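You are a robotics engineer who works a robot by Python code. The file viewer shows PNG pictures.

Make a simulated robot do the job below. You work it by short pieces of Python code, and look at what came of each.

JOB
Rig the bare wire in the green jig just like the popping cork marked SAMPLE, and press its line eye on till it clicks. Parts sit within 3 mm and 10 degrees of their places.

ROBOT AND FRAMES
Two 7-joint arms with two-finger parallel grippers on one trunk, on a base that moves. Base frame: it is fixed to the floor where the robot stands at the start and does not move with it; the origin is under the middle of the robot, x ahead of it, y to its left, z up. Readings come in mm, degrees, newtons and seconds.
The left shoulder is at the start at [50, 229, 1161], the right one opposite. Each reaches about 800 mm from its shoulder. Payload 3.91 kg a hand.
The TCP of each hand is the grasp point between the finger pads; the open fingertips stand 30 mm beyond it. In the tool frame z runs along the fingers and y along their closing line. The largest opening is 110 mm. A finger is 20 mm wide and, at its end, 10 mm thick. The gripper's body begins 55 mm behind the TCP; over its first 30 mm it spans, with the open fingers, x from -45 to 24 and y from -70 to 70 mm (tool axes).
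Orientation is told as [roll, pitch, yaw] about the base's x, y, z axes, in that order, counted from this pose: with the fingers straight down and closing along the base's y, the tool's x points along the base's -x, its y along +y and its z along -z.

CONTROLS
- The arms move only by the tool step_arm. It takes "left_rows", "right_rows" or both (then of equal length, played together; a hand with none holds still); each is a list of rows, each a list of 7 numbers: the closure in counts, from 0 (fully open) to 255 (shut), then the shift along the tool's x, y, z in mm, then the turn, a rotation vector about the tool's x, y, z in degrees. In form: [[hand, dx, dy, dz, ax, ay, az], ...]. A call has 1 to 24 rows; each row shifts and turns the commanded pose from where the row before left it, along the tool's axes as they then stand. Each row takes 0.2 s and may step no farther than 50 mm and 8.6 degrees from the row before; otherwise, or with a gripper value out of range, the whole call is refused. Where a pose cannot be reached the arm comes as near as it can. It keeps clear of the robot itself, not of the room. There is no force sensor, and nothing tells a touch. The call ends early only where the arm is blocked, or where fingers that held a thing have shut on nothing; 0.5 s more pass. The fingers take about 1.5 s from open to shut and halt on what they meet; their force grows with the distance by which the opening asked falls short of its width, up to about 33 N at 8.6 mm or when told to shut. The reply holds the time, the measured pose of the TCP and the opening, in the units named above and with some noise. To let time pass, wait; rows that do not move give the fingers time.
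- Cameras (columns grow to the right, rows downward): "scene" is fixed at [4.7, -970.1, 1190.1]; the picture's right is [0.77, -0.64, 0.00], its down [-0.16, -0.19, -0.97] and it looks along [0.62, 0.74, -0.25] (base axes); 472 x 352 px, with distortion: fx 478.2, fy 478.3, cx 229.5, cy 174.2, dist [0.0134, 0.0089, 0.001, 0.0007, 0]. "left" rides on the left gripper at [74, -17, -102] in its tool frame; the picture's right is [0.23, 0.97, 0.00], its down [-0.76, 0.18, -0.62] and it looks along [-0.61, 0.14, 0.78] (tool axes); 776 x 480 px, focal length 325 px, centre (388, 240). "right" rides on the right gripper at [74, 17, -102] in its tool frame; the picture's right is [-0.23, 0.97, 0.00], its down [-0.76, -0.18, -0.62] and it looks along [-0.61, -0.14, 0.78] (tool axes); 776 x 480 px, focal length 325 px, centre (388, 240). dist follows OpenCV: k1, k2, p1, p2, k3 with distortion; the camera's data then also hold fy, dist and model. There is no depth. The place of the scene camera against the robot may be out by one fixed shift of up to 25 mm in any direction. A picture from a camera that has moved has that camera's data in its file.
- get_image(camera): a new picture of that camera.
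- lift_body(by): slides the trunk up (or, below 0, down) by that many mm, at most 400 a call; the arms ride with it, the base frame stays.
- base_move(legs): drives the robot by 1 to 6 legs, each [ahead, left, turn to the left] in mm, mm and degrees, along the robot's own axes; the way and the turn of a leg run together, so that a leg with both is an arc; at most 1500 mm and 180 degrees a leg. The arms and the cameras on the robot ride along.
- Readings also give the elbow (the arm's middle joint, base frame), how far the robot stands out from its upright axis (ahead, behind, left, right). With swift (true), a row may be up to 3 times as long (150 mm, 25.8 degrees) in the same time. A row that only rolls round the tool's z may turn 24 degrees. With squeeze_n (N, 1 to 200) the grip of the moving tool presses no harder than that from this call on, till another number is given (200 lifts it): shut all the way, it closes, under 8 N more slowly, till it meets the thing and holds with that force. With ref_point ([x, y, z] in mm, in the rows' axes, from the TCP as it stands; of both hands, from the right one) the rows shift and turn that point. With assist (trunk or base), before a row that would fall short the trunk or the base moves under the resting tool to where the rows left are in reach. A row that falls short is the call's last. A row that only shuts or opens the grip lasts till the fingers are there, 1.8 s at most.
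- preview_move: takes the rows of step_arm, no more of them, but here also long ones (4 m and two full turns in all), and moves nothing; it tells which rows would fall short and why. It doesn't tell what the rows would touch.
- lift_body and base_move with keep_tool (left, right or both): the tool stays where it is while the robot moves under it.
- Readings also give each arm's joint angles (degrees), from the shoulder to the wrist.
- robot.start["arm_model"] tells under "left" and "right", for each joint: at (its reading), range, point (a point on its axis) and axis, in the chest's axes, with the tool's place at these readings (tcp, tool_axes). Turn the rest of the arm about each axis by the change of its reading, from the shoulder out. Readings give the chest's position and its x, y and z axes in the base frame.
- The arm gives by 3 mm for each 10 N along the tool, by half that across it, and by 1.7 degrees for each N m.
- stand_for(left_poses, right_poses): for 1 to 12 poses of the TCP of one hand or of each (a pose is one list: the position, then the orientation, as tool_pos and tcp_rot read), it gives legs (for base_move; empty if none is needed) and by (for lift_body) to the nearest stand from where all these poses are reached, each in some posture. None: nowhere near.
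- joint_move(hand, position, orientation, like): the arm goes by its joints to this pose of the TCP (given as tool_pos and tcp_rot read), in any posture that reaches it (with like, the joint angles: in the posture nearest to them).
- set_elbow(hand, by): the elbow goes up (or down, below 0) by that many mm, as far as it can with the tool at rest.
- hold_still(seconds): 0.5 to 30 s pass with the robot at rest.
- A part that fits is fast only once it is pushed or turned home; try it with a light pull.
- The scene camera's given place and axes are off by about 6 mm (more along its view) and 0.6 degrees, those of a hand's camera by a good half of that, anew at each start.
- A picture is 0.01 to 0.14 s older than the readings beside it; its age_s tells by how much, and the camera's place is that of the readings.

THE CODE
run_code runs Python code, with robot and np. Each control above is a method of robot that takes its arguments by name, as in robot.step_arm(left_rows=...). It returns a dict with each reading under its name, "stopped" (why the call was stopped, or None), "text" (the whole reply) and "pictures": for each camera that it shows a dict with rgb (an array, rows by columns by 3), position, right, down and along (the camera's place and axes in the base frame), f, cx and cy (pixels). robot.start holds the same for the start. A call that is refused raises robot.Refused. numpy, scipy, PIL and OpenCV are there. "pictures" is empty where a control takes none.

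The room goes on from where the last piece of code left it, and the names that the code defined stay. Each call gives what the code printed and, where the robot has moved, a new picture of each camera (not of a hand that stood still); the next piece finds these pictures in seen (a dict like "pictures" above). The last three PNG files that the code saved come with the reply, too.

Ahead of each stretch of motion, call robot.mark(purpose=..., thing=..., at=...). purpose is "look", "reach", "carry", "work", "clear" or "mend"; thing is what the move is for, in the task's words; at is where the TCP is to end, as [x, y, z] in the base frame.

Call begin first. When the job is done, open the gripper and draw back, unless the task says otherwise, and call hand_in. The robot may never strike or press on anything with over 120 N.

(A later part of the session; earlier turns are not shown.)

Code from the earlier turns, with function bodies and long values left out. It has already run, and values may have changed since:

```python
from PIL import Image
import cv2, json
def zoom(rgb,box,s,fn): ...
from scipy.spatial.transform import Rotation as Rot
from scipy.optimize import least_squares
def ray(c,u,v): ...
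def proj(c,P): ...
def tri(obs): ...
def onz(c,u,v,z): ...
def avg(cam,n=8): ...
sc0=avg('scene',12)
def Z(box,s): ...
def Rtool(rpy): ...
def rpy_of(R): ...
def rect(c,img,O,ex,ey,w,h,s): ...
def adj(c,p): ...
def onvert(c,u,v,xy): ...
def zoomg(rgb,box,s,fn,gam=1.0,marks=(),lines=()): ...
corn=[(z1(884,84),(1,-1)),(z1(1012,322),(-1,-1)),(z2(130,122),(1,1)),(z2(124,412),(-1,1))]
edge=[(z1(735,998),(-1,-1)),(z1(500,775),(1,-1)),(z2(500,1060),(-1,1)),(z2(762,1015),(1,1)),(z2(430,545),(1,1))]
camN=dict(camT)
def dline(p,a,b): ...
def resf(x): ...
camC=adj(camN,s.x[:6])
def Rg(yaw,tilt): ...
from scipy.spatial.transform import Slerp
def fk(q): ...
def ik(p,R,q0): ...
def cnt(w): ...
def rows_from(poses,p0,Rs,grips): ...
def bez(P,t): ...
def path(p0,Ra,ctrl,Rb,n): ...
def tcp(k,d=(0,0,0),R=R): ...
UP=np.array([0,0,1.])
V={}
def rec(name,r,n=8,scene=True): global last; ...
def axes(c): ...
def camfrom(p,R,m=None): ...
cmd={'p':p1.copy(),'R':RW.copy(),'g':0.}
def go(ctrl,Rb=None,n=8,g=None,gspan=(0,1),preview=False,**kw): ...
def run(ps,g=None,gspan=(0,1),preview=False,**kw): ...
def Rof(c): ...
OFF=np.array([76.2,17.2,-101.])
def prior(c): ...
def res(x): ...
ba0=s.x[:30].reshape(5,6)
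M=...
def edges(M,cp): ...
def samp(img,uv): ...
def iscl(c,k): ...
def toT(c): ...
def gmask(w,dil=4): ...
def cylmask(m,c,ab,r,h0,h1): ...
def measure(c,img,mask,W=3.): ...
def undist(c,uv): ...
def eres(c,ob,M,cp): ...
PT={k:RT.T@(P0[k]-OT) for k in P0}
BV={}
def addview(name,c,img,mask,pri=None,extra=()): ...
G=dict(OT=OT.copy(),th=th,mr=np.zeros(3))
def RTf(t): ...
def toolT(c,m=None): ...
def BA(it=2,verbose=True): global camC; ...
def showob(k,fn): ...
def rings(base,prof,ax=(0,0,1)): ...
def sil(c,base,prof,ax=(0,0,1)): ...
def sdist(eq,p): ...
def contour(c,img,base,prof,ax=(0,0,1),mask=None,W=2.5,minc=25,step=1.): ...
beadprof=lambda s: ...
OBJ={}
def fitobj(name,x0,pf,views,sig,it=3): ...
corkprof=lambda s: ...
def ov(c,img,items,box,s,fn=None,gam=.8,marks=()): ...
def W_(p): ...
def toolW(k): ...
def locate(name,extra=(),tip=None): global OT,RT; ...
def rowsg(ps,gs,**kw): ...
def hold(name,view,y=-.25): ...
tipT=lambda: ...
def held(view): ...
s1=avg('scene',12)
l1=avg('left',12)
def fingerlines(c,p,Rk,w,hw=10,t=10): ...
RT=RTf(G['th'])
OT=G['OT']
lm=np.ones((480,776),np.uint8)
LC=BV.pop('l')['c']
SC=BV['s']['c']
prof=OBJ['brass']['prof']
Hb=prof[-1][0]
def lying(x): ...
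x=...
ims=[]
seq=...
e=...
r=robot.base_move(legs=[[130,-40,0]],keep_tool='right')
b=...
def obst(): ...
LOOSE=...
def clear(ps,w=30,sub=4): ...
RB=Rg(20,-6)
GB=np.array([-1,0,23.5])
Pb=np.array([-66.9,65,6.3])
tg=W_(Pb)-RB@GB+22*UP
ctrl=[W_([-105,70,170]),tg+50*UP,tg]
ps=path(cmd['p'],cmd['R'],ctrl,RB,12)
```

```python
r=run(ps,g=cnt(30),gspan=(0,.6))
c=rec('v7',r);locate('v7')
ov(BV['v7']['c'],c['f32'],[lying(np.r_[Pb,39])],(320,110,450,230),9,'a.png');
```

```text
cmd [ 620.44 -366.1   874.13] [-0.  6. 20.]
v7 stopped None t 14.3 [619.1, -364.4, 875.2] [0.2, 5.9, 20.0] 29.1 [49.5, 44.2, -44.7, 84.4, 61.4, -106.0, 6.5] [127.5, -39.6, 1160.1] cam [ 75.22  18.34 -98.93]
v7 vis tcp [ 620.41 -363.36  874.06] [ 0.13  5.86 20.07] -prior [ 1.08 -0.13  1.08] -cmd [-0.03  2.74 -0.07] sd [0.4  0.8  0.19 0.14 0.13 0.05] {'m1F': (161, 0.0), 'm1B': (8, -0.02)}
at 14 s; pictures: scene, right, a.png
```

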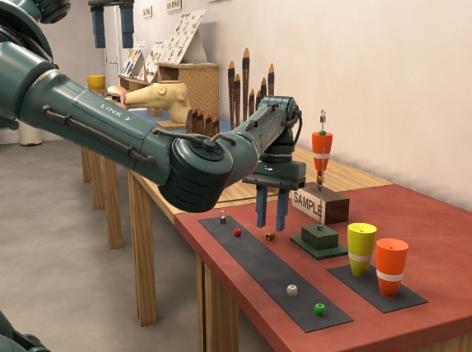

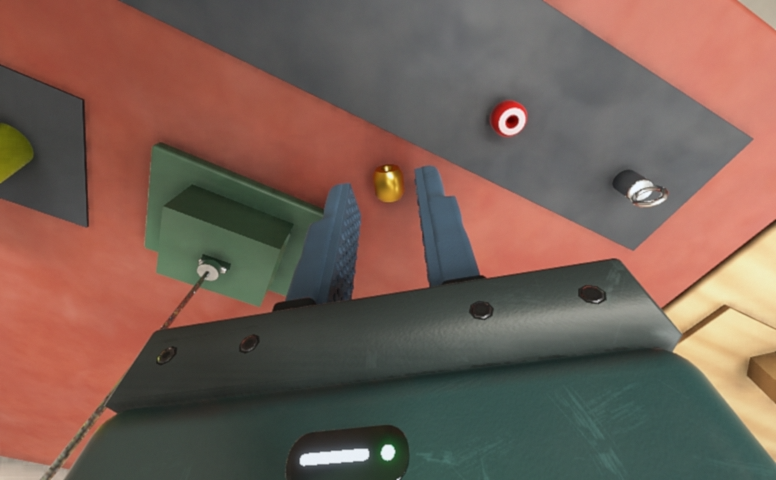

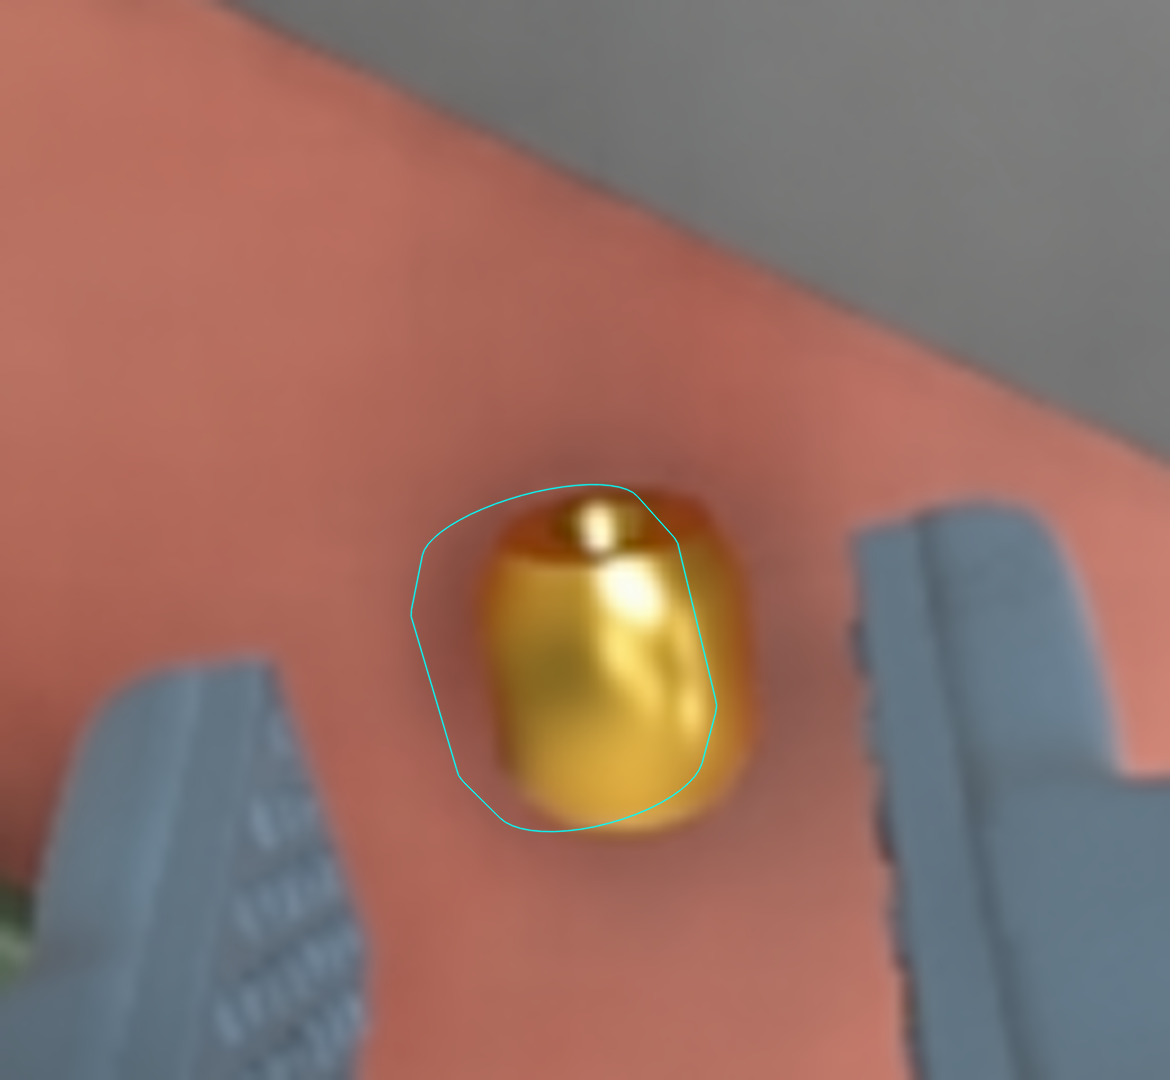

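```python
DW=np.zeros(3)
def locate(name,extra=(),tip=None,Ws=(9,6,4,3,3),mask=None,more=None,show=True):
    global RT,OT
    RT=RTf(G['th']);OT=G['OT'];c=V[name];pri=prior(c);pri=(pri[0]+DW,pri[1])
    m=gmask(c['w'])
    if mask is not None: m=m|mask
    addview(name,toT(camfrom(*pri)),c['f32'],m,None,extra);b=BV[name];b['tip']=tip
    for W in Ws:
        b['ob']=measure(b['c'],b['img'],b['mask'],W=W);fine=W<=3
        def f(x):
            cc=adj(b['c'],x);r=[]
            for e in eres(cc,b['ob'],M,b['c']['position']).values():
                e=e/(.2 if fine else W/4);r.append(np.sign(e)*np.sqrt(4*np.log1p(e*e/4))*min(1,(4/len(e))**.35)*(.7 if fine else 4))
            if tip is not None: r.append((proj(cc,tipT())-tip)/.2)
            if more is not None: r.append(more(cc))
            p,Rk=toolT(cc);r+=[(RT@(p+Rk@OFF)+OT-pri[0]-pri[1]@OFF)/1.3,Rot.from_matrix(RT@Rk@pri[1].T).as_rotvec(degrees=True)/.15]
            return np.concatenate(r)
        s=least_squares(f,np.zeros(6));b['c']=adj(b['c'],s.x)
    p,Rk=toolW(name);er=eres(b['c'],b['ob'],M,b['c']['position'])
    print(name,'vis tcp',p.round(2),rpy_of(Rk).round(2),'-prior',(p-pri[0]).round(2),Rot.from_matrix(Rk@pri[1].T).as_rotvec(degrees=True).round(2),'-cmd',(p-cmd['p']).round(2),'sd',np.sqrt(np.diag(np.linalg.inv(s.jac.T@s.jac))).round(2),{n:(len(e),round(float(np.median(e)),2)) for n,e in er.items()} if show else '')
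    c['cmd']=(cmd['p'].copy(),cmd['R'].copy())
locate('v7');showob('v7','b.png')
c7=BV['v7']['c']
ov(c7,V['v7']['f32'],[lying(np.r_[Pb,39])],(360,155,420,215),16,'a.png',marks=[proj(c7,lying(np.r_[Pb,39])[0])]);
zoomg(V['v7']['f32'],(600,155,685,220),14,'c.png');
```

```text
v7 vis tcp [ 620.05 -365.79  876.13] [ 0.24  6.14 19.9 ] -prior [ 0.71 -2.57  3.15] [ 0.02  0.19 -0.08] -cmd [-0.39  0.31  2.  ] sd [0.15 0.17 0.07 0.04 0.05 0.02] {'m1F': (161, -0.31), 'm1B': (373, 0.42), 'm1L': (67, 0.15), 'm2F': (55, -0.52), 'm2B': (52, 0.15), 'm2L': (81, -0.05), 'pF': (5, -0.59), 'pB': (8, -0.02), 'pR': (64, -0.15), 'bTF': (79, 0.08), 'bBF': (47, -0.0), 'bTB': (46, 0.09), 'bTR': (11, 0.16)}
v7 {'m1F': -0.31, 'm1B': 0.42, 'm1L': 0.15, 'm2F': -0.52, 'm2B': 0.15, 'm2L': -0.05, 'pF': -0.59, 'pB': -0.02, 'pR': -0.15, 'bTF': 0.08, 'bBF': -0.0, 'bTB': 0.09, 'bTR': 0.16}
at 14 s; pictures: b.png, a.png, c.png
```

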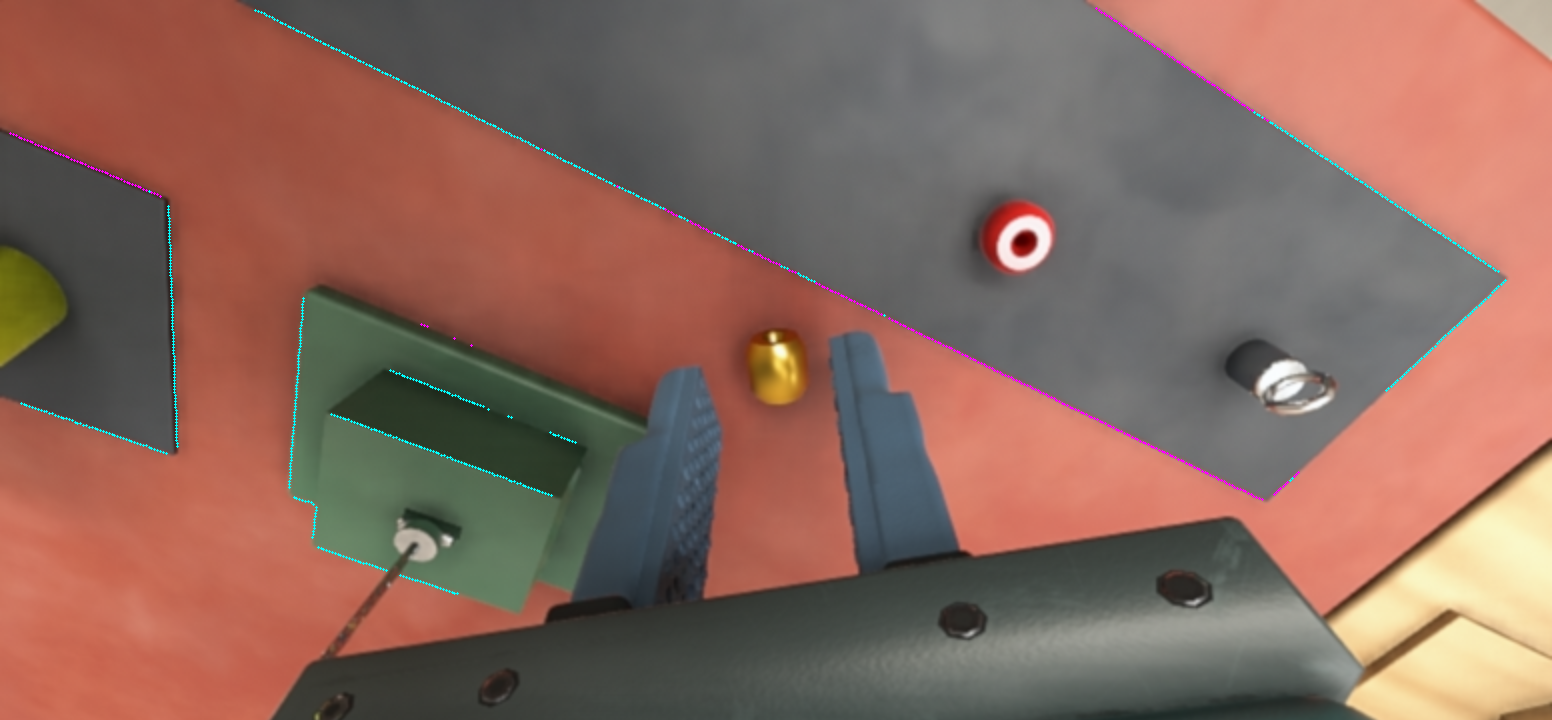

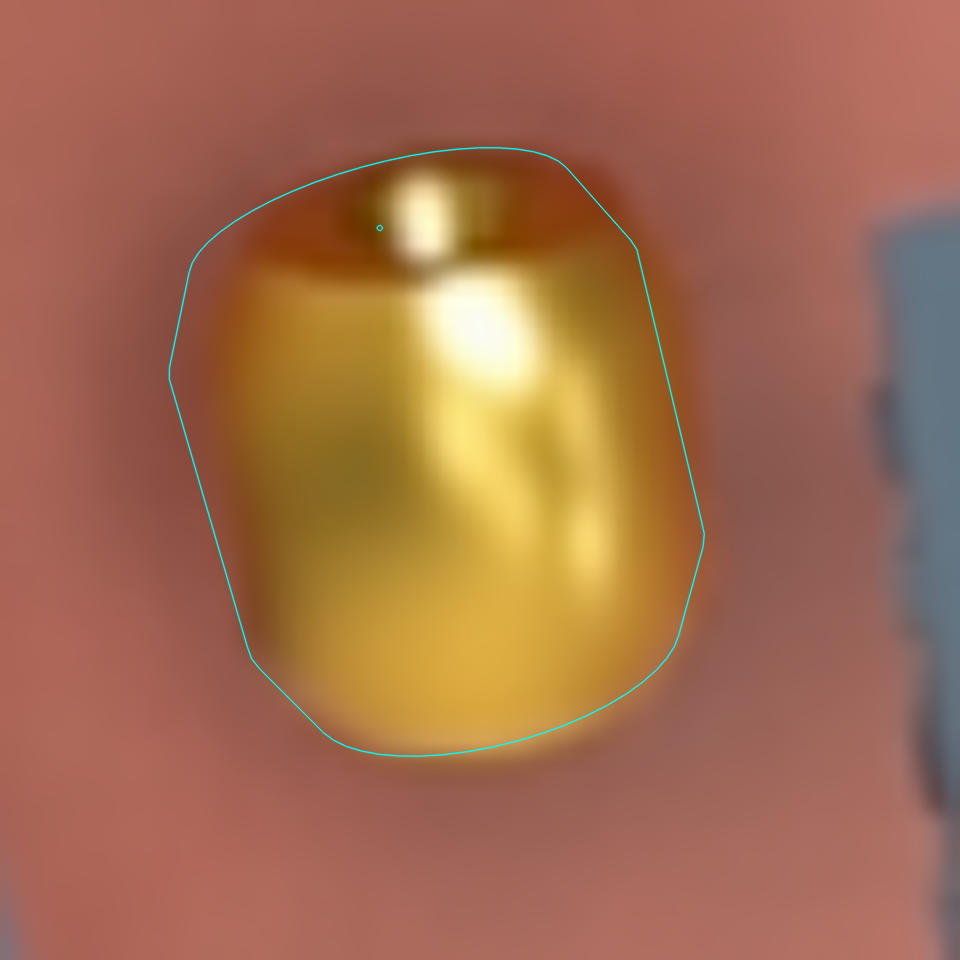

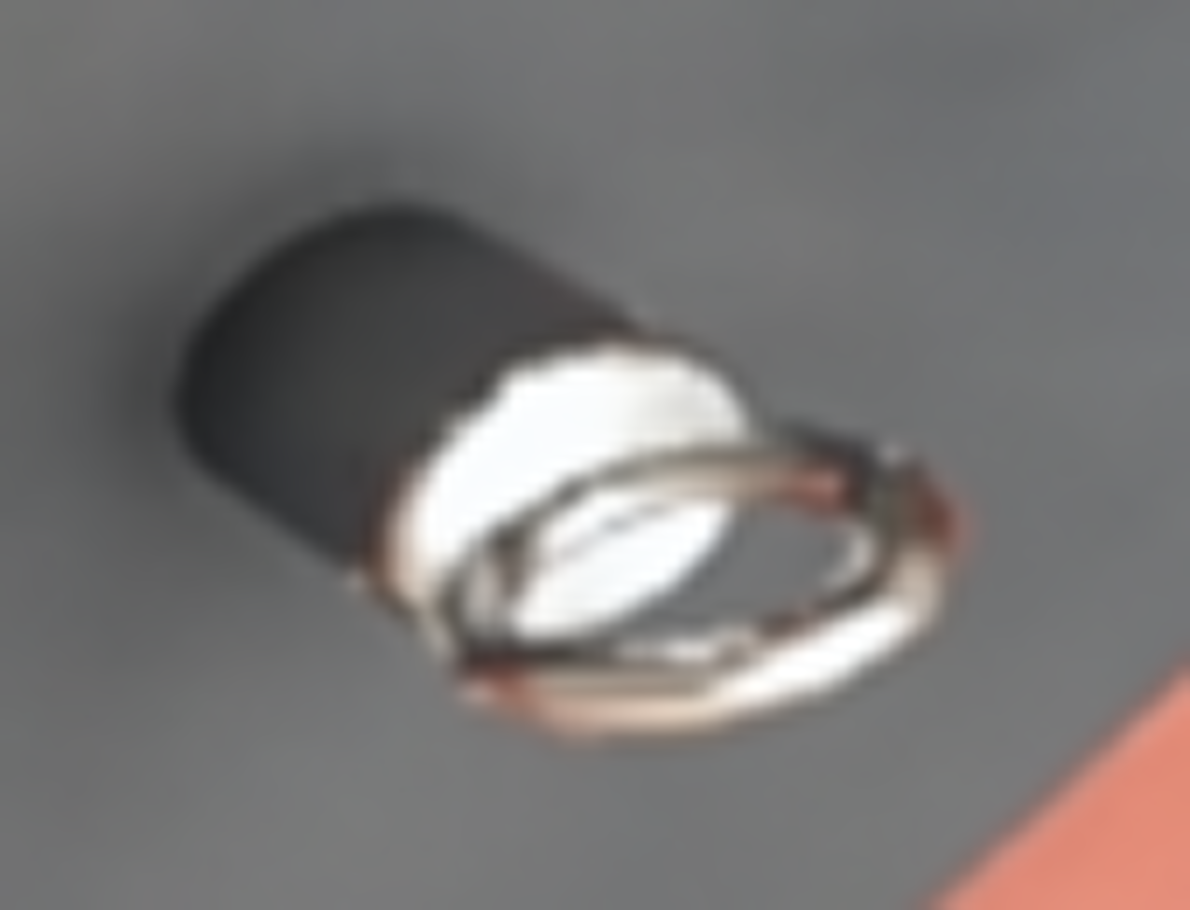

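```python
def iscl(c,k):
    R_,G_,B=c
    red=R_-G_>30 and R_>85 and G_>40 and B>.68*G_ and G_>.33*R_ and G_<.72*R_
    return {'red':red,'gray':max(c)-min(c)<25 and 45<np.mean(c)<170,'green':G_-R_>5 and G_-B>4 and B>.5*G_,'lab':np.mean(c)>170,'any':np.mean(c)>60,'bg':red or np.mean(c)>185}[k]
def prior(c):
    Rk=Rof(c);return (c['position']-Rk@[75.6,17.1,-101.7]+c['tcp'])/2,Rk
for k in BV:
    if k!='s': BV[k]['pri']=prior(V[k])
for k in('v4','v6'): V[k]['bv']=BV.pop(k)
M['eb']=0.;M['eb2']=0.
SG={'F':1,'B':-1,'R':-1,'L':1}
def eres(c,ob,M,cp):
    E=edges(M,cp);out={};Ax=axes(c)
    for k,uv in ob.items():
        n=Ax.T@np.cross(E[k][0]-c['position'],E[k][1]-c['position']);n/=np.linalg.norm(n[:2])
        out[k]=(undist(c,uv)@n[:2]+n[2])*c['f']
        if k[0]=='m': out[k]=out[k]+SG[k[-1]]*M['eb']
        if k[0]=='p': out[k]=out[k]+SG[k[-1]]*M['eb2']
    return out
BA(3)
for k,b in BV.items(): print(k,{n:round(float(np.median(e)),2) for n,e in eres(b['c'],b['ob'],M,b['c']['position']).items()})
c7=BV['v7']['c'];SC=BV['s']['c']
def yel(im):
    y=(im[...,1]-im[...,2])/(im[...,1]+im[...,2]+10)*400;y=np.clip(y,0,140);return np.stack([y,y,y],-1)
x=np.r_[Pb+[-.7,1,0],33,15.8,7.5,6,3.]
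def lying2(x):
    ax=np.array([np.cos(np.radians(x[3])),np.sin(np.radians(x[3])),0]);return x[:3]-ax*x[4]/2,beadprof(x[4:]),ax
x0=x.copy()
for _ in range(4):
    ob=[(c_,contour(c_,yel(im),*lying2(x),W=2.5,minc=60)) for c_,im in((SC,V['v7']['scene']['f32']),(c7,V['v7']['f32']))]
    s=least_squares(lambda y:np.concatenate([sdist(sil(c_,*lying2(y))[1],o)/(.2 if c_ is c7 else .5) for c_,o in ob]+[(y-x0)[4:]/.5]),x,loss='soft_l1');x=s.x
print(x.round(2));xl=x
ov(c7,V['v7']['f32'],[lying2(x)],(360,155,420,215),16,'a.png',marks=[proj(c7,lying2(x)[0])]);
```

```text
cost 139.0 {'m1a0': -164.12, 'm1a1': -89.38, 'm1b0': -229.48, 'm1b1': 218.4, 'm2a0': -39.44, 'm2a1': 40.14, 'm2b0': -229.33, 'm2b1': -85.12, 'tm': 1.48, 'pa': 34.01, 'pb': 49.39, 'ph': 6.29, 'ba': 21.89, 'bb': 27.95, 'bh': 32.18, 'la': 69.83, 'lb0': 90.27, 'lb1': 228.14, 'lh0': -0.13, 'lh1': 50.01, 'wa': -0.21, 'wb': -0.28, 'wa0': -0.07, 'wb0': -0.23, 'wh': 185.14, 'eb': -0.2, 'eb2': -0.06} [ 662.71 -448.64  821.08] -18.16 [ 1.9   1.15 -2.37 -0.03  0.14 -0.17  9.3 ]
v0 449 0.073 [ 301.13 -339.32 1163.61] [ 0.89 -0.4   0.04] [-0.13 -0.16  0.04]
v1 908 0.088 [ 437.35 -363.01 1050.6 ] [-0.99 -0.05 -0.83] [-0.02  0.16 -0.09]
v2 1251 0.055 [ 520.71 -392.21  896.22] [ 0.15  0.13 -0.2 ] [-0.02 -0.02  0.02]
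s 424 0.087
v3 827 0.063 [ 539.94 -400.34  854.04] [ 0.07  0.18 -0.06] [ 0.09  0.   -0.02]
v5 727 0.078 [ 576.6  -415.13 1020.8 ] [-1.01  1.14  0.41] [-0.01 -0.07  0.05]
v7 1117 0.079 [ 620.05 -365.2   874.53] [ 1.16 -1.32  0.75] [-0.07 -0.03  0.03]
v0 {'m1F': 0.04, 'm1B': -0.11, 'm1L': -0.25, 'm2F': 0.07, 'm2B': 0.03, 'm2L': 0.01, 'pF': 0.81, 'pB': -0.15, 'pR': 0.1, 'pL': 0.08, 'bTF': -0.16, 'bBF': 0.07}
v1 {'m1F': 0.08, 'm1B': -0.14, 'm1R': 0.0, 'm2F': 0.04, 'm2B': -0.11, 'm2R': 0.02, 'm2L': 0.02, 'pF': 0.13, 'pB': -0.16, 'pR': 0.04, 'pL': -0.09, 'bTF': -0.1, 'bBF': 0.05, 'bTB': 0.01, 'bTR': -0.07, 'lB': -0.05, 'lT': 0.21, 'lR': 0.17, 'lL': -0.03, 'wire': -0.05}
v2 {'m1F': 0.02, 'm1B': -0.02, 'm1R': -0.01, 'm2F': 0.02, 'm2B': -0.01, 'm2R': 0.06, 'm2L': 0.08, 'pF': -0.08, 'pB': -0.11, 'bTF': -0.17, 'bBF': 0.08, 'bTB': 0.09, 'bVR': -0.08, 'bTR': 0.28, 'lB': 0.15, 'lT': -0.41, 'lL': -0.1, 'wire': 0.0}
s {'m1F': -0.01, 'm1B': 0.11, 'm1R': 0.01, 'm1L': -0.12, 'm2F': -0.13, 'm2B': 0.12, 'm2R': -0.03, 'm2L': -0.12, 'pF': -0.29, 'pL': 0.07, 'bTF': -0.1, 'bBF': -0.09, 'bTB': 0.17, 'bVL': 0.18, 'bTL': 0.1, 'lT': 0.06}
v3 {'m1F': 0.01, 'm1B': 0.05, 'm2F': -0.05, 'm2B': -0.07, 'm2R': 0.09, 'pF': -0.28, 'bTF': -0.31, 'bBF': 0.02, 'bTB': 0.12, 'bVR': -0.04, 'bTR': 0.24, 'lB': -0.01, 'lR': -0.14, 'lL': 0.07}
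v5 {'m1B': -0.11, 'm2F': 0.09, 'm2B': -0.09, 'm2R': -0.04, 'm2L': -0.05, 'pB': -0.13, 'pR': 0.03, 'pL': -0.18, 'bTF': -0.0, 'bBF': 0.19, 'bTB': 0.03, 'bTR': 0.02, 'bTL': 0.29, 'lB': -0.13, 'lT': 0.07, 'lR': 0.05, 'lL': 0.02, 'wire': 0.03}
v7 {'m1F': -0.06, 'm1B': 0.07, 'm1L': 0.06, 'm2F': -0.06, 'm2B': 0.03, 'm2L': 0.0, 'pF': -0.08, 'pB': -0.02, 'pR': -0.13, 'bTF': -0.01, 'bBF': 0.11, 'bTB': 0.08, 'bTR': 0.04, 'wire': 0.08}
[-66.77  65.74   5.22  32.04  16.88   7.91   5.76   3.48]
at 14 s; pictures: a.png
```

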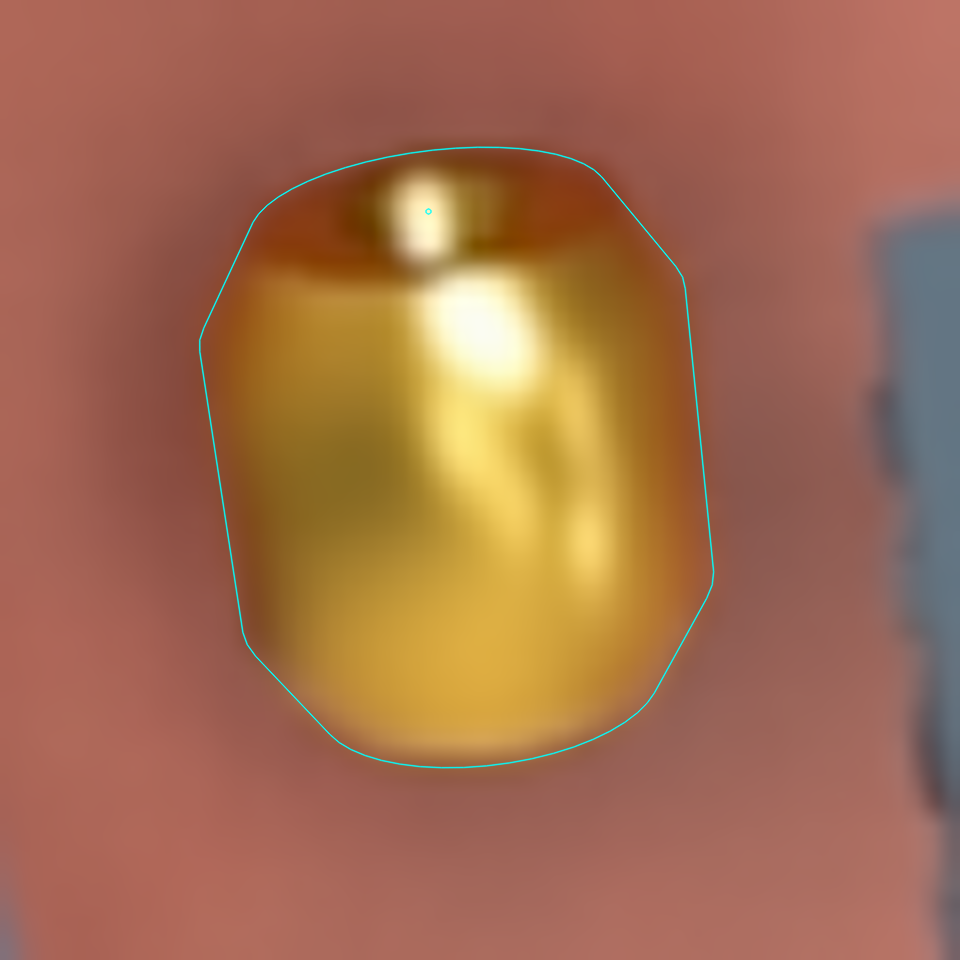

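```python
corn2=[(p,s_,110.) for p,s_ in corn]+[((340.8,185),(1,-1),38.1),((352,217.5),(-1,-1),38.1),((424.2,167.5),(1,1),38.1),((351.6,182.3),(1,-1),27.1),((363,215.3),(-1,-1),27.1),((412.3,169.6),(1,1),27.1),((380.3,176.5),(1,-1),.2),((383.5,175.7),(1,1),.2),((350,183.1),(1,-1),29.1),((361.6,216.1),(-1,-1),29.1),((414.2,169.1),(1,1),29.1)]
def resf2(x):
    c=adj(camN,x[:6]);w=x[6];r=[(x[3:6]-[-.03,.14,-.15])/.1,[(w-10)/1]]
    for p,(a,b),o in corn2: r.append((proj(c,[a*w,b*(o/2+x[7]),30])-p)/.5)
    for p,(a,b) in edge: r.append([dline(p,proj(c,[a*w,b*(55+x[7]),30]),proj(c,[a*w,b*(55+x[7]),-30]))/.5])
    return np.concatenate(r)
s=least_squares(resf2,[0,0,0,0,0,0,10,0]);print(s.x.round(2),s.fun.round(1),np.sqrt(np.diag(np.linalg.inv(s.jac.T@s.jac))).round(2))
camF=adj(camN,s.x[:6]);mF=s.x.copy()
ims=[]
for k,box in(('v7',(250,205,290,245)),('v5',(260,130,300,170)),('v0',(55,55,135,95))):
    im=V[k]['scene']['f32'] if k!='v0' else sc0['f32']
    ims.append(np.vstack([zoomg(im,box,10,None,1.3,lines=fingerlines(SC,*toolT(BV[k]['c'],m),V[k].get('w',110))) for m in(camC,camF)]))
Image.fromarray(np.hstack(ims)).save('a.png')
```

```text
[ 2.72  1.53 -3.73 -0.08  0.16 -0.08  9.44  0.73] [-0.5  0.2  0.7 -0.6 -0.9 -1.2 -0.5  0.3 -1.  -0.7  1.2  1.4  0.  -0.2  1.2 -0.3  0.1 -0.6  0.9  0.5  0.2  0.  -0.   0.3 -0.6  0.2  0.   0.3 -0.  -0.3 -0.8
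 -0.8  0.5  0.4 -0.4  0.6  0.4 -0.2 -0.5] [0.24 0.23 0.42 0.07 0.09 0.08 0.07 0.1 ]
at 14 s; pictures: a.png
```

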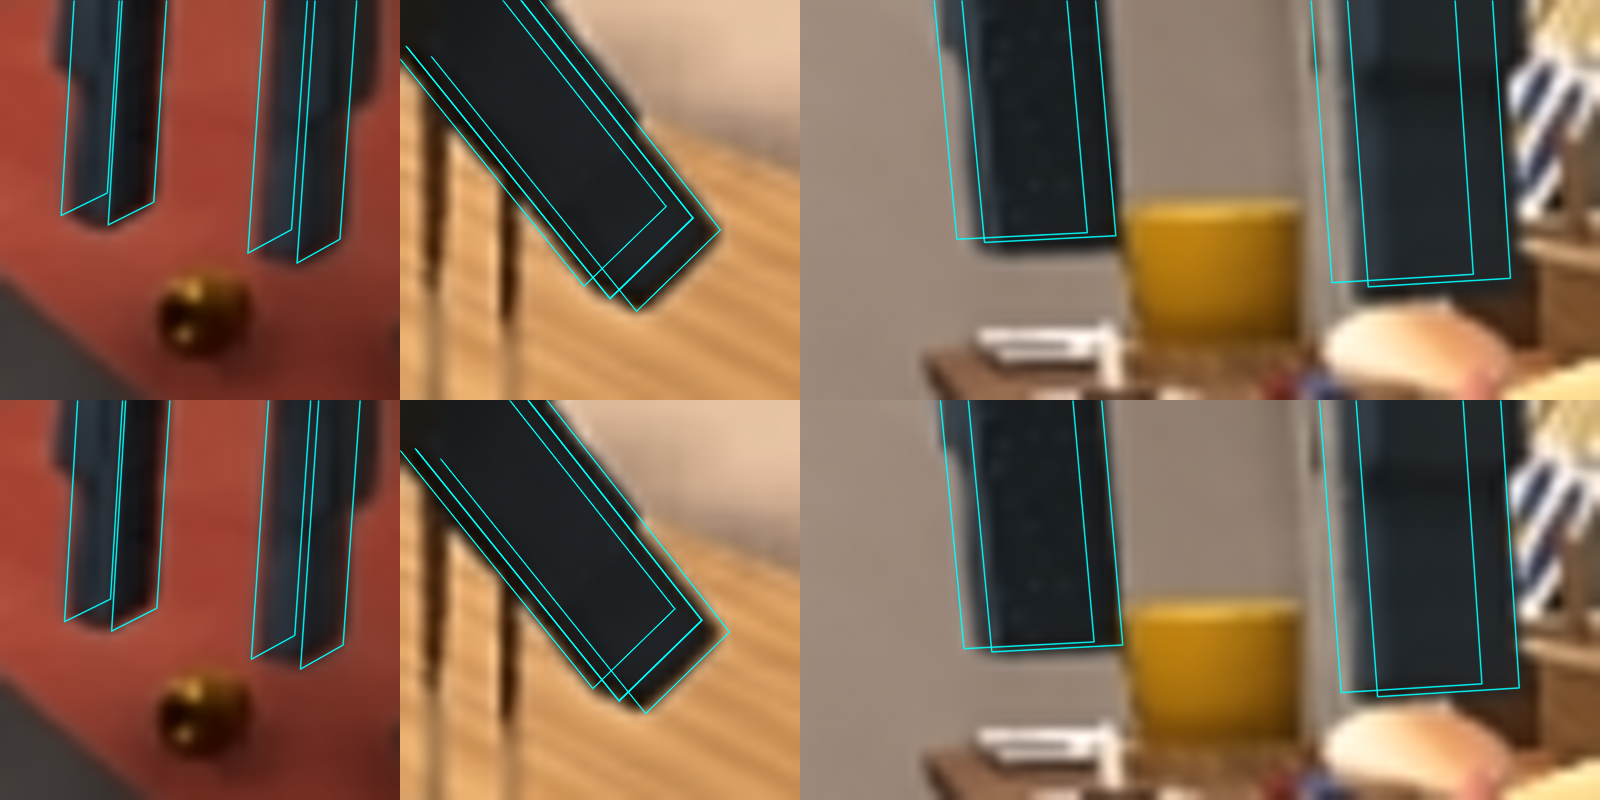

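```python
def resf(x): return resf2(np.r_[x,.73])
BA(2)
pv,Rv=toolW('v7');err=pv-cmd['p'];print(err)
RB=Rg(14,-4);Pb=np.array([-66.9,65.7,5.7])
tg=W_(Pb)-RB@[-.5,0,23];tg[2]+=G['OT'][2]-1.5+.7-(tg+RB@[-10,0,30])[2]
print(RB.T@(W_(Pb)-tg));tg=tg-err
ps=path(cmd['p'],cmd['R'],[tg+8*UP,tg],RB,5);clear(ps)
r=run(ps,g=cnt(24))
c=rec('v8',r);locate('v8')
p,Rk=toolT(BV['v8']['c']);print('bead in tool',Rk.T@(Pb-p),'corner h',(p+Rk@[-10,0,30])[2])
ov(BV['v8']['c'],c['f32'],[lying2(np.r_[Pb,32,16,7.5,5.8,3.3])],(335,155,435,245),11,'a.png');
```

```text
cost 133.6 {'m1a0': -164.27, 'm1a1': -89.45, 'm1b0': -229.6, 'm1b1': 218.65, 'm2a0': -39.48, 'm2a1': 40.17, 'm2b0': -229.49, 'm2b1': -85.18, 'tm': 1.47, 'pa': 34.03, 'pb': 49.42, 'ph': 6.3, 'ba': 21.9, 'bb': 27.97, 'bh': 32.22, 'la': 69.91, 'lb0': 90.35, 'lb1': 228.34, 'lh0': -0.11, 'lh1': 50.07, 'wa': -0.21, 'wb': -0.3, 'wa0': -0.06, 'wb0': -0.22, 'wh': 185.28, 'eb': -0.2, 'eb2': -0.06} [ 661.64 -448.18  821.68] -18.22 [ 2.79  1.57 -3.74 -0.02  0.14 -0.12  9.45]
v0 448 0.084 [ 300.85 -339.08 1163.51] [ 0.61 -0.16 -0.06] [-0.09 -0.12  0.06]
v1 907 0.091 [ 437.38 -363.1  1050.82] [-0.95 -0.14 -0.61] [-0.05  0.15 -0.1 ]
v2 1252 0.056 [ 520.85 -392.39  896.41] [ 0.28 -0.05 -0.01] [-0.05 -0.02  0.01]
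s 424 0.088
v3 823 0.063 [ 540.09 -400.54  854.21] [ 0.22 -0.02  0.11] [ 0.06  0.   -0.03]
v5 727 0.077 [ 576.71 -415.36 1021.07] [-0.9   0.91  0.68] [-0.04 -0.08  0.04]
v7 1120 0.076 [ 619.79 -364.72  873.84] [ 0.91 -0.84  0.07] [-0.05 -0.01  0.03]
[-0.64849768  1.38018447 -0.29181779]
[-0.57991545 -0.         24.14284414]
{'wire': (15, 'lip'), 'sample': (98, 'wrist'), 'yellow': (95, 'body'), 'jig': (11, 'fing'), 'block': (83, 'body'), 'white': (166, 'body'), 'red': (28, 'fing'), 'eye': (60, 'lip'), 'green': (211, 'body'), 'orange': (161, 'body')}
cmd [ 620.35 -365.97  851.8 ] [ 0.  4. 14.]
v8 stopped None t 15.9 [620.7, -364.7, 852.2] [0.0, 4.4, 14.1] 23.1 [46.5, 44.0, -44.0, 84.0, 59.7, -102.0, 11.4] [127.6, -39.6, 1160.1] cam [  75.38   18.48 -100.71]
v8 vis tcp [ 620.67 -364.62  851.46] [-0.04  4.21 14.18] -prior [-0.15 -0.71 -0.38] [-0.06  0.04  0.01] -cmd [ 0.32  1.34 -0.33] sd [0.11 0.14 0.07 0.03 0.04 0.01] {'m1F': (106, -0.05), 'm1B': (470, 0.05), 'm1L': (35, 0.05), 'm2F': (28, -0.05), 'm2B': (48, -0.02), 'm2L': (85, 0.06), 'pR': (66, -0.32), 'bTF': (87, -0.01), 'bBF': (45, 0.12), 'bTB': (13, 0.01), 'bTR': (18, 0.17)}
bead in tool [ 0.25896051  0.29265102 24.16754654] corner h -0.8691872134927578
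at 16 s; pictures: scene, right, a.png
```

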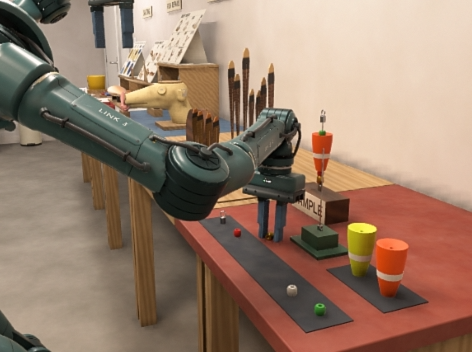

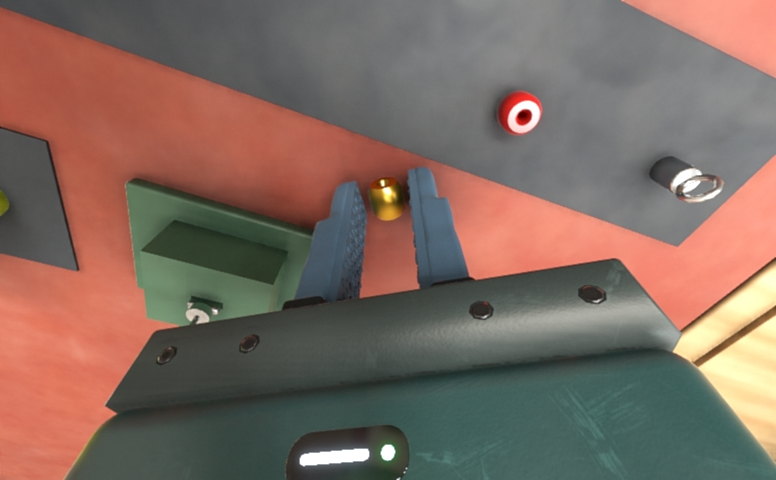

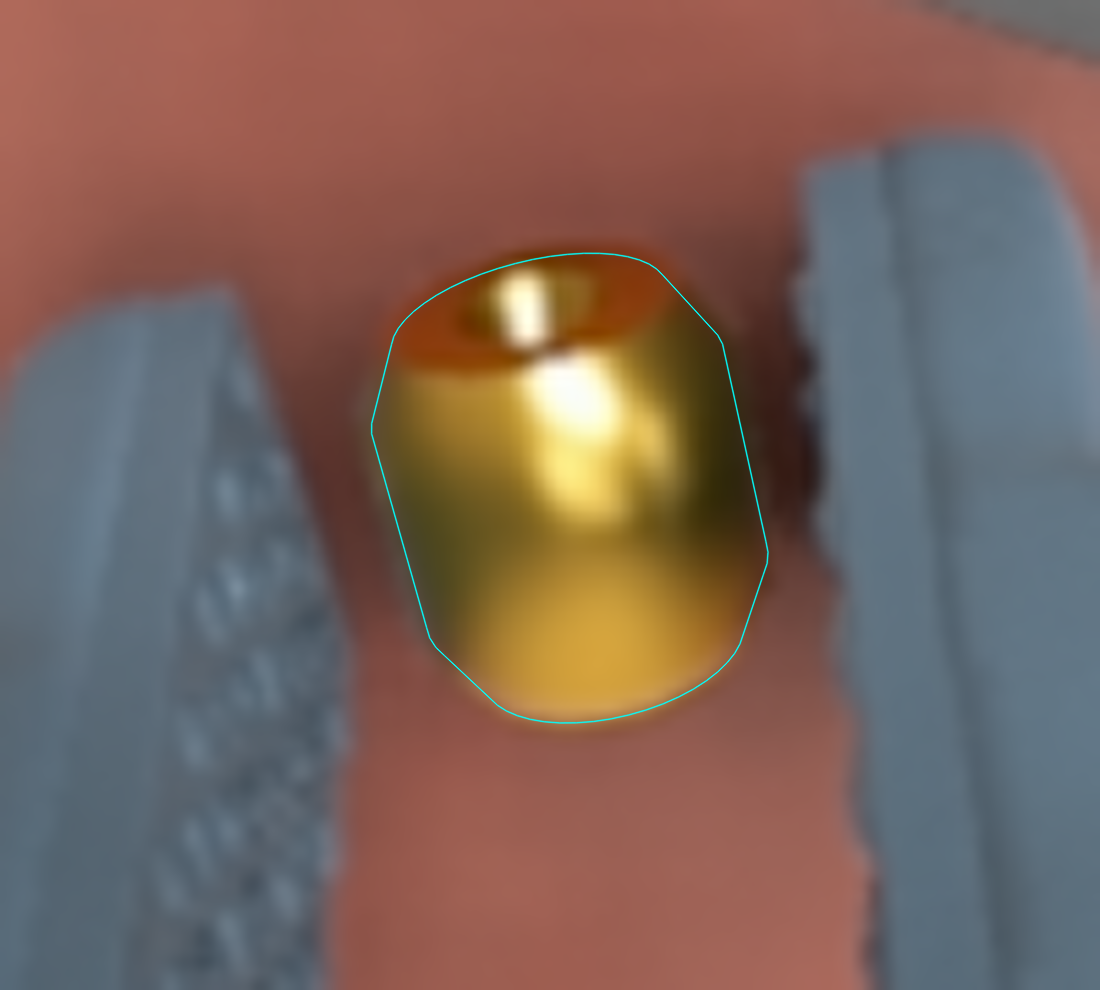

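```python
r=rowsg([(cmd['p'],cmd['R'])],[255],squeeze_n=10)
c=rec('v9',r);locate('v9',show=False)
r=go([cmd['p']+5*UP],n=3)
c=rec('v10',r);locate('v10',show=False)
Image.fromarray(np.hstack([zoomg(V[k]['f32'],(355,160,420,235),8,None,.8) for k in('v8','v9','v10')])).save('a.png')
```

```text
cmd [ 620.35 -365.97  851.8 ] [ 0.  4. 14.]
v9 stopped None t 16.9 [620.8, -364.8, 852.6] [0.0, 4.4, 14.2] 14.8 [46.5, 44.0, -44.0, 84.0, 59.8, -102.0, 11.4] [127.6, -39.6, 1160.1] cam [  75.35   18.6  -100.72]
v9 vis tcp [ 620.81 -364.73  851.84] [-0.07  4.23 14.18] -prior [-0.12 -0.73 -0.41] [-0.09  0.06  0.01] -cmd [0.45 1.24 0.04] sd [0.1  0.14 0.07 0.03 0.04 0.01] 
cmd [ 620.35 -365.97  856.8 ] [ 0.  4. 14.]
v10 stopped None t 17.8 [620.1, -365.1, 856.9] [0.0, 4.4, 14.2] 14.8 [46.8, 44.3, -43.7, 84.4, 60.1, -102.7, 11.5] [127.5, -39.6, 1160.1] cam [  75.87   17.29 -100.58]
v10 vis tcp [ 620.64 -365.56  856.29] [-0.05  4.19 14.21] -prior [ 0.54 -0.64 -0.19] [-0.08  0.   -0.06] -cmd [ 0.29  0.4  -0.51] sd [0.11 0.14 0.07 0.03 0.04 0.01]
at 18 s; pictures: scene, right, a.png
```

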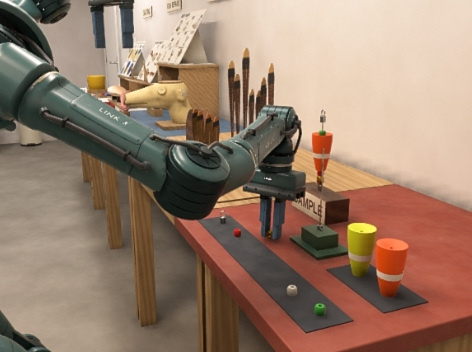

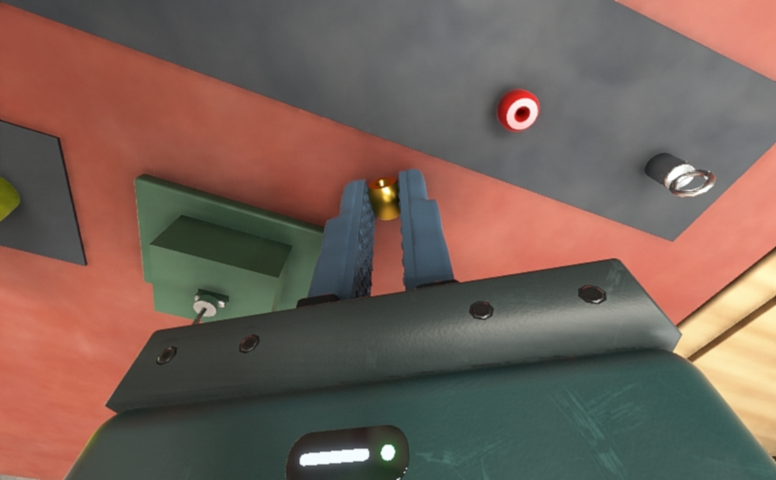

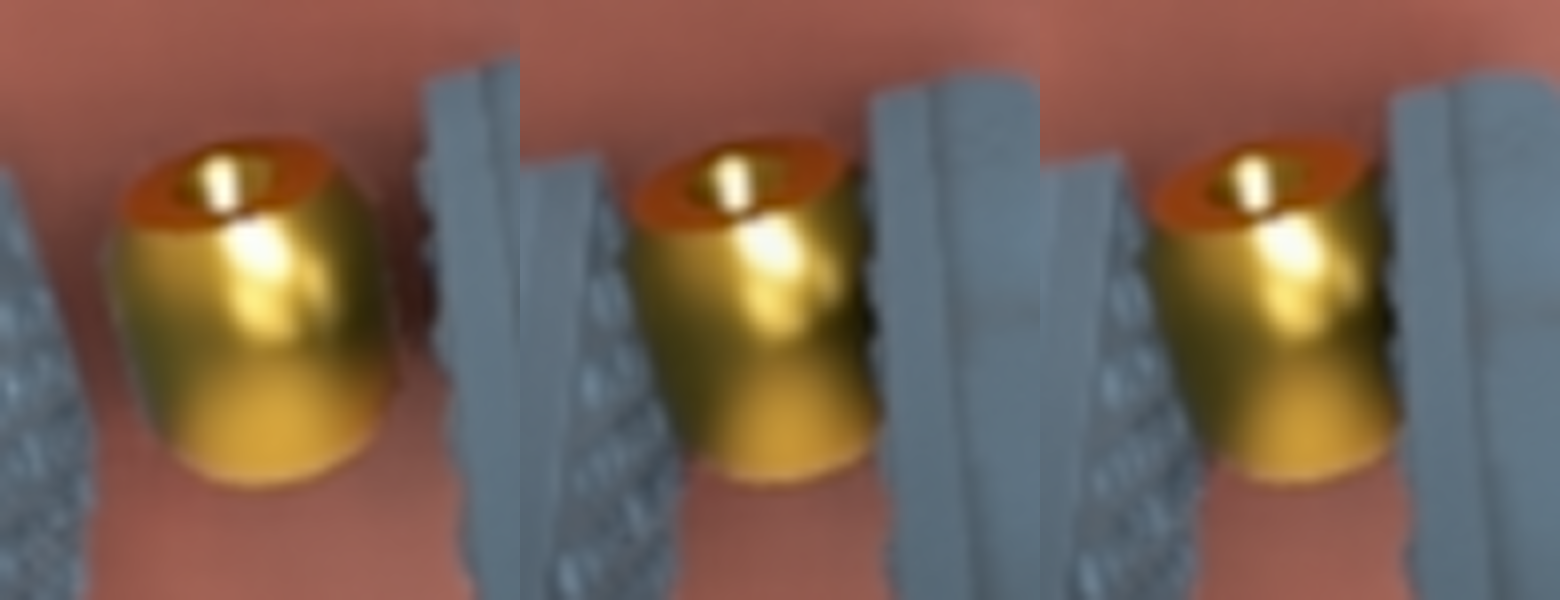

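```python
p,Rk=toolT(BV['v9']['c']);Pf=onz(BV['v9']['c'],382.5,183.0,5.9)
ax=Rk.T@np.cross(Rk[:,1],UP);ax/=np.linalg.norm(ax)
H=dict(name='brass',b=Rk.T@(Pf-p),ax=ax,prof=beadprof([16,7.5,5.8,3.3]));print(H)
def upright(yaw,ax):
    t=np.degrees(np.arctan2(-ax[0],-ax[2]));return Rg(yaw,t)
RH=upright(-20,H['ax']);print(RH@H['ax'],rpy_of(RH))
def pathb(ctrl,Rb,n,b):
    ps=path(cmd['p']+cmd['R']@b,cmd['R'],ctrl,Rb,n);return [(p-R_@b,R_) for p,R_ in ps]
ps=pathb([W_([-75,65,120]),W_([-60,30,225]),W_([0,0,215]),W_([0,0,193])],RH,19,H['b']);clear(ps,15)
for p,R_ in ps: print((RT.T@(p+R_@H['b']-OT)).round(0),round((p+R_@[97,17,-112]-OT)[2]),end=' | ')
run(ps,preview=True)
```

```text
{'name': 'brass', 'b': array([ 8.59100785,  0.16836099, 24.95934975]), 'ax': array([-0.99727549,  0.        , -0.07376718]), 'prof': [(0, 5.8), (3.3, 7.5), (12.7, 7.5), (16, 5.8)]}
[ 0. -0.  1.] [  0.         -85.76960925 -20.        ]
{'wire': (6, 'fing'), 'sample': (106, 'wrist'), 'yellow': (96, 'body'), 'jig': (16, 'fing'), 'block': (86, 'body'), 'white': (162, 'cam'), 'red': (35, 'fing'), 'eye': (63, 'lip'), 'green': (206, 'wrist'), 'orange': (158, 'body')}
[-74.  60.  14.] 156 | [-74.  60.  23.] 162 | [-74.  60.  37.] 171 | [-73.  60.  56.] 184 | [-72.  58.  79.] 197 | [-69.  54. 104.] 209 | [-65.  49. 129.] 219 | [-58.  43. 153.] 225 | [-50.  35. 173.] 226 | [-41.  27. 188.] 221 | [-31.  20. 198.] 210 | [-22.  13. 204.] 196 | [-14.   8. 205.] 179 | [ -8.   4. 204.] 162 | [ -4.   2. 201.] 146 | [ -1.   1. 198.] 133 | [ -0.   0. 195.] 123 | [ -0.   0. 194.] 117 | [  0.   0. 193.] 115 | every row is in reach
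at 18 s; pictures: scene
```

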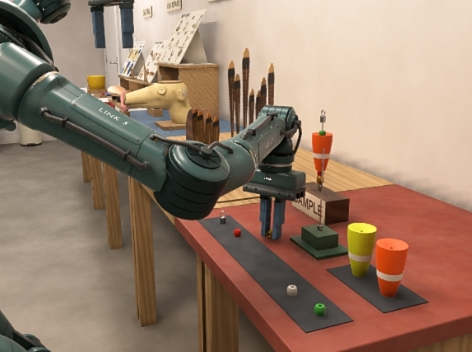

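```python
ps=pathb([W_([-75,65,120]),W_([-60,30,228]),W_([0,0,218]),W_([0,0,195])],RH,19,H['b'])
robot.mark(purpose='carry',thing='brass weight onto the wire',at=list(map(float,W_([0,0,92])-RH@H['b'])))
r=run(ps)
c=rec('v11',r,12)
cc=toT(camfrom(*prior(c)));p,Rk=toolT(cc);hd=(p+Rk@H['b'],H['prof'],Rk@H['ax']);print(hd[0],hd[2])
ov(cc,c['f32'],[hd],(330,125,440,235),10,'a.png',marks=[proj(cc,tipT()),proj(cc,hd[0])]);
ov(SC,c['scene']['f32'],[hd],(290,110,350,180),12,'b.png',marks=[proj(SC,tipT())]);
```

```text
cmd [ 638.79 -440.04 1027.09] [  0.   -85.77 -20.  ]
v11 stopped None t 21.8 [638.5, -439.5, 1026.9] [-2.3, -85.8, -17.9] 14.8 [5.9, 63.6, -17.8, 123.5, -19.6, -58.7, 80.7] [127.7, -39.5, 1159.9] cam [  75.69   17.19 -102.95]
[ -1.14387769   0.37586639 195.08400116] [-0.0034934   0.00515062  0.99998063]
at 22 s; pictures: scene, right, a.png, b.png
```

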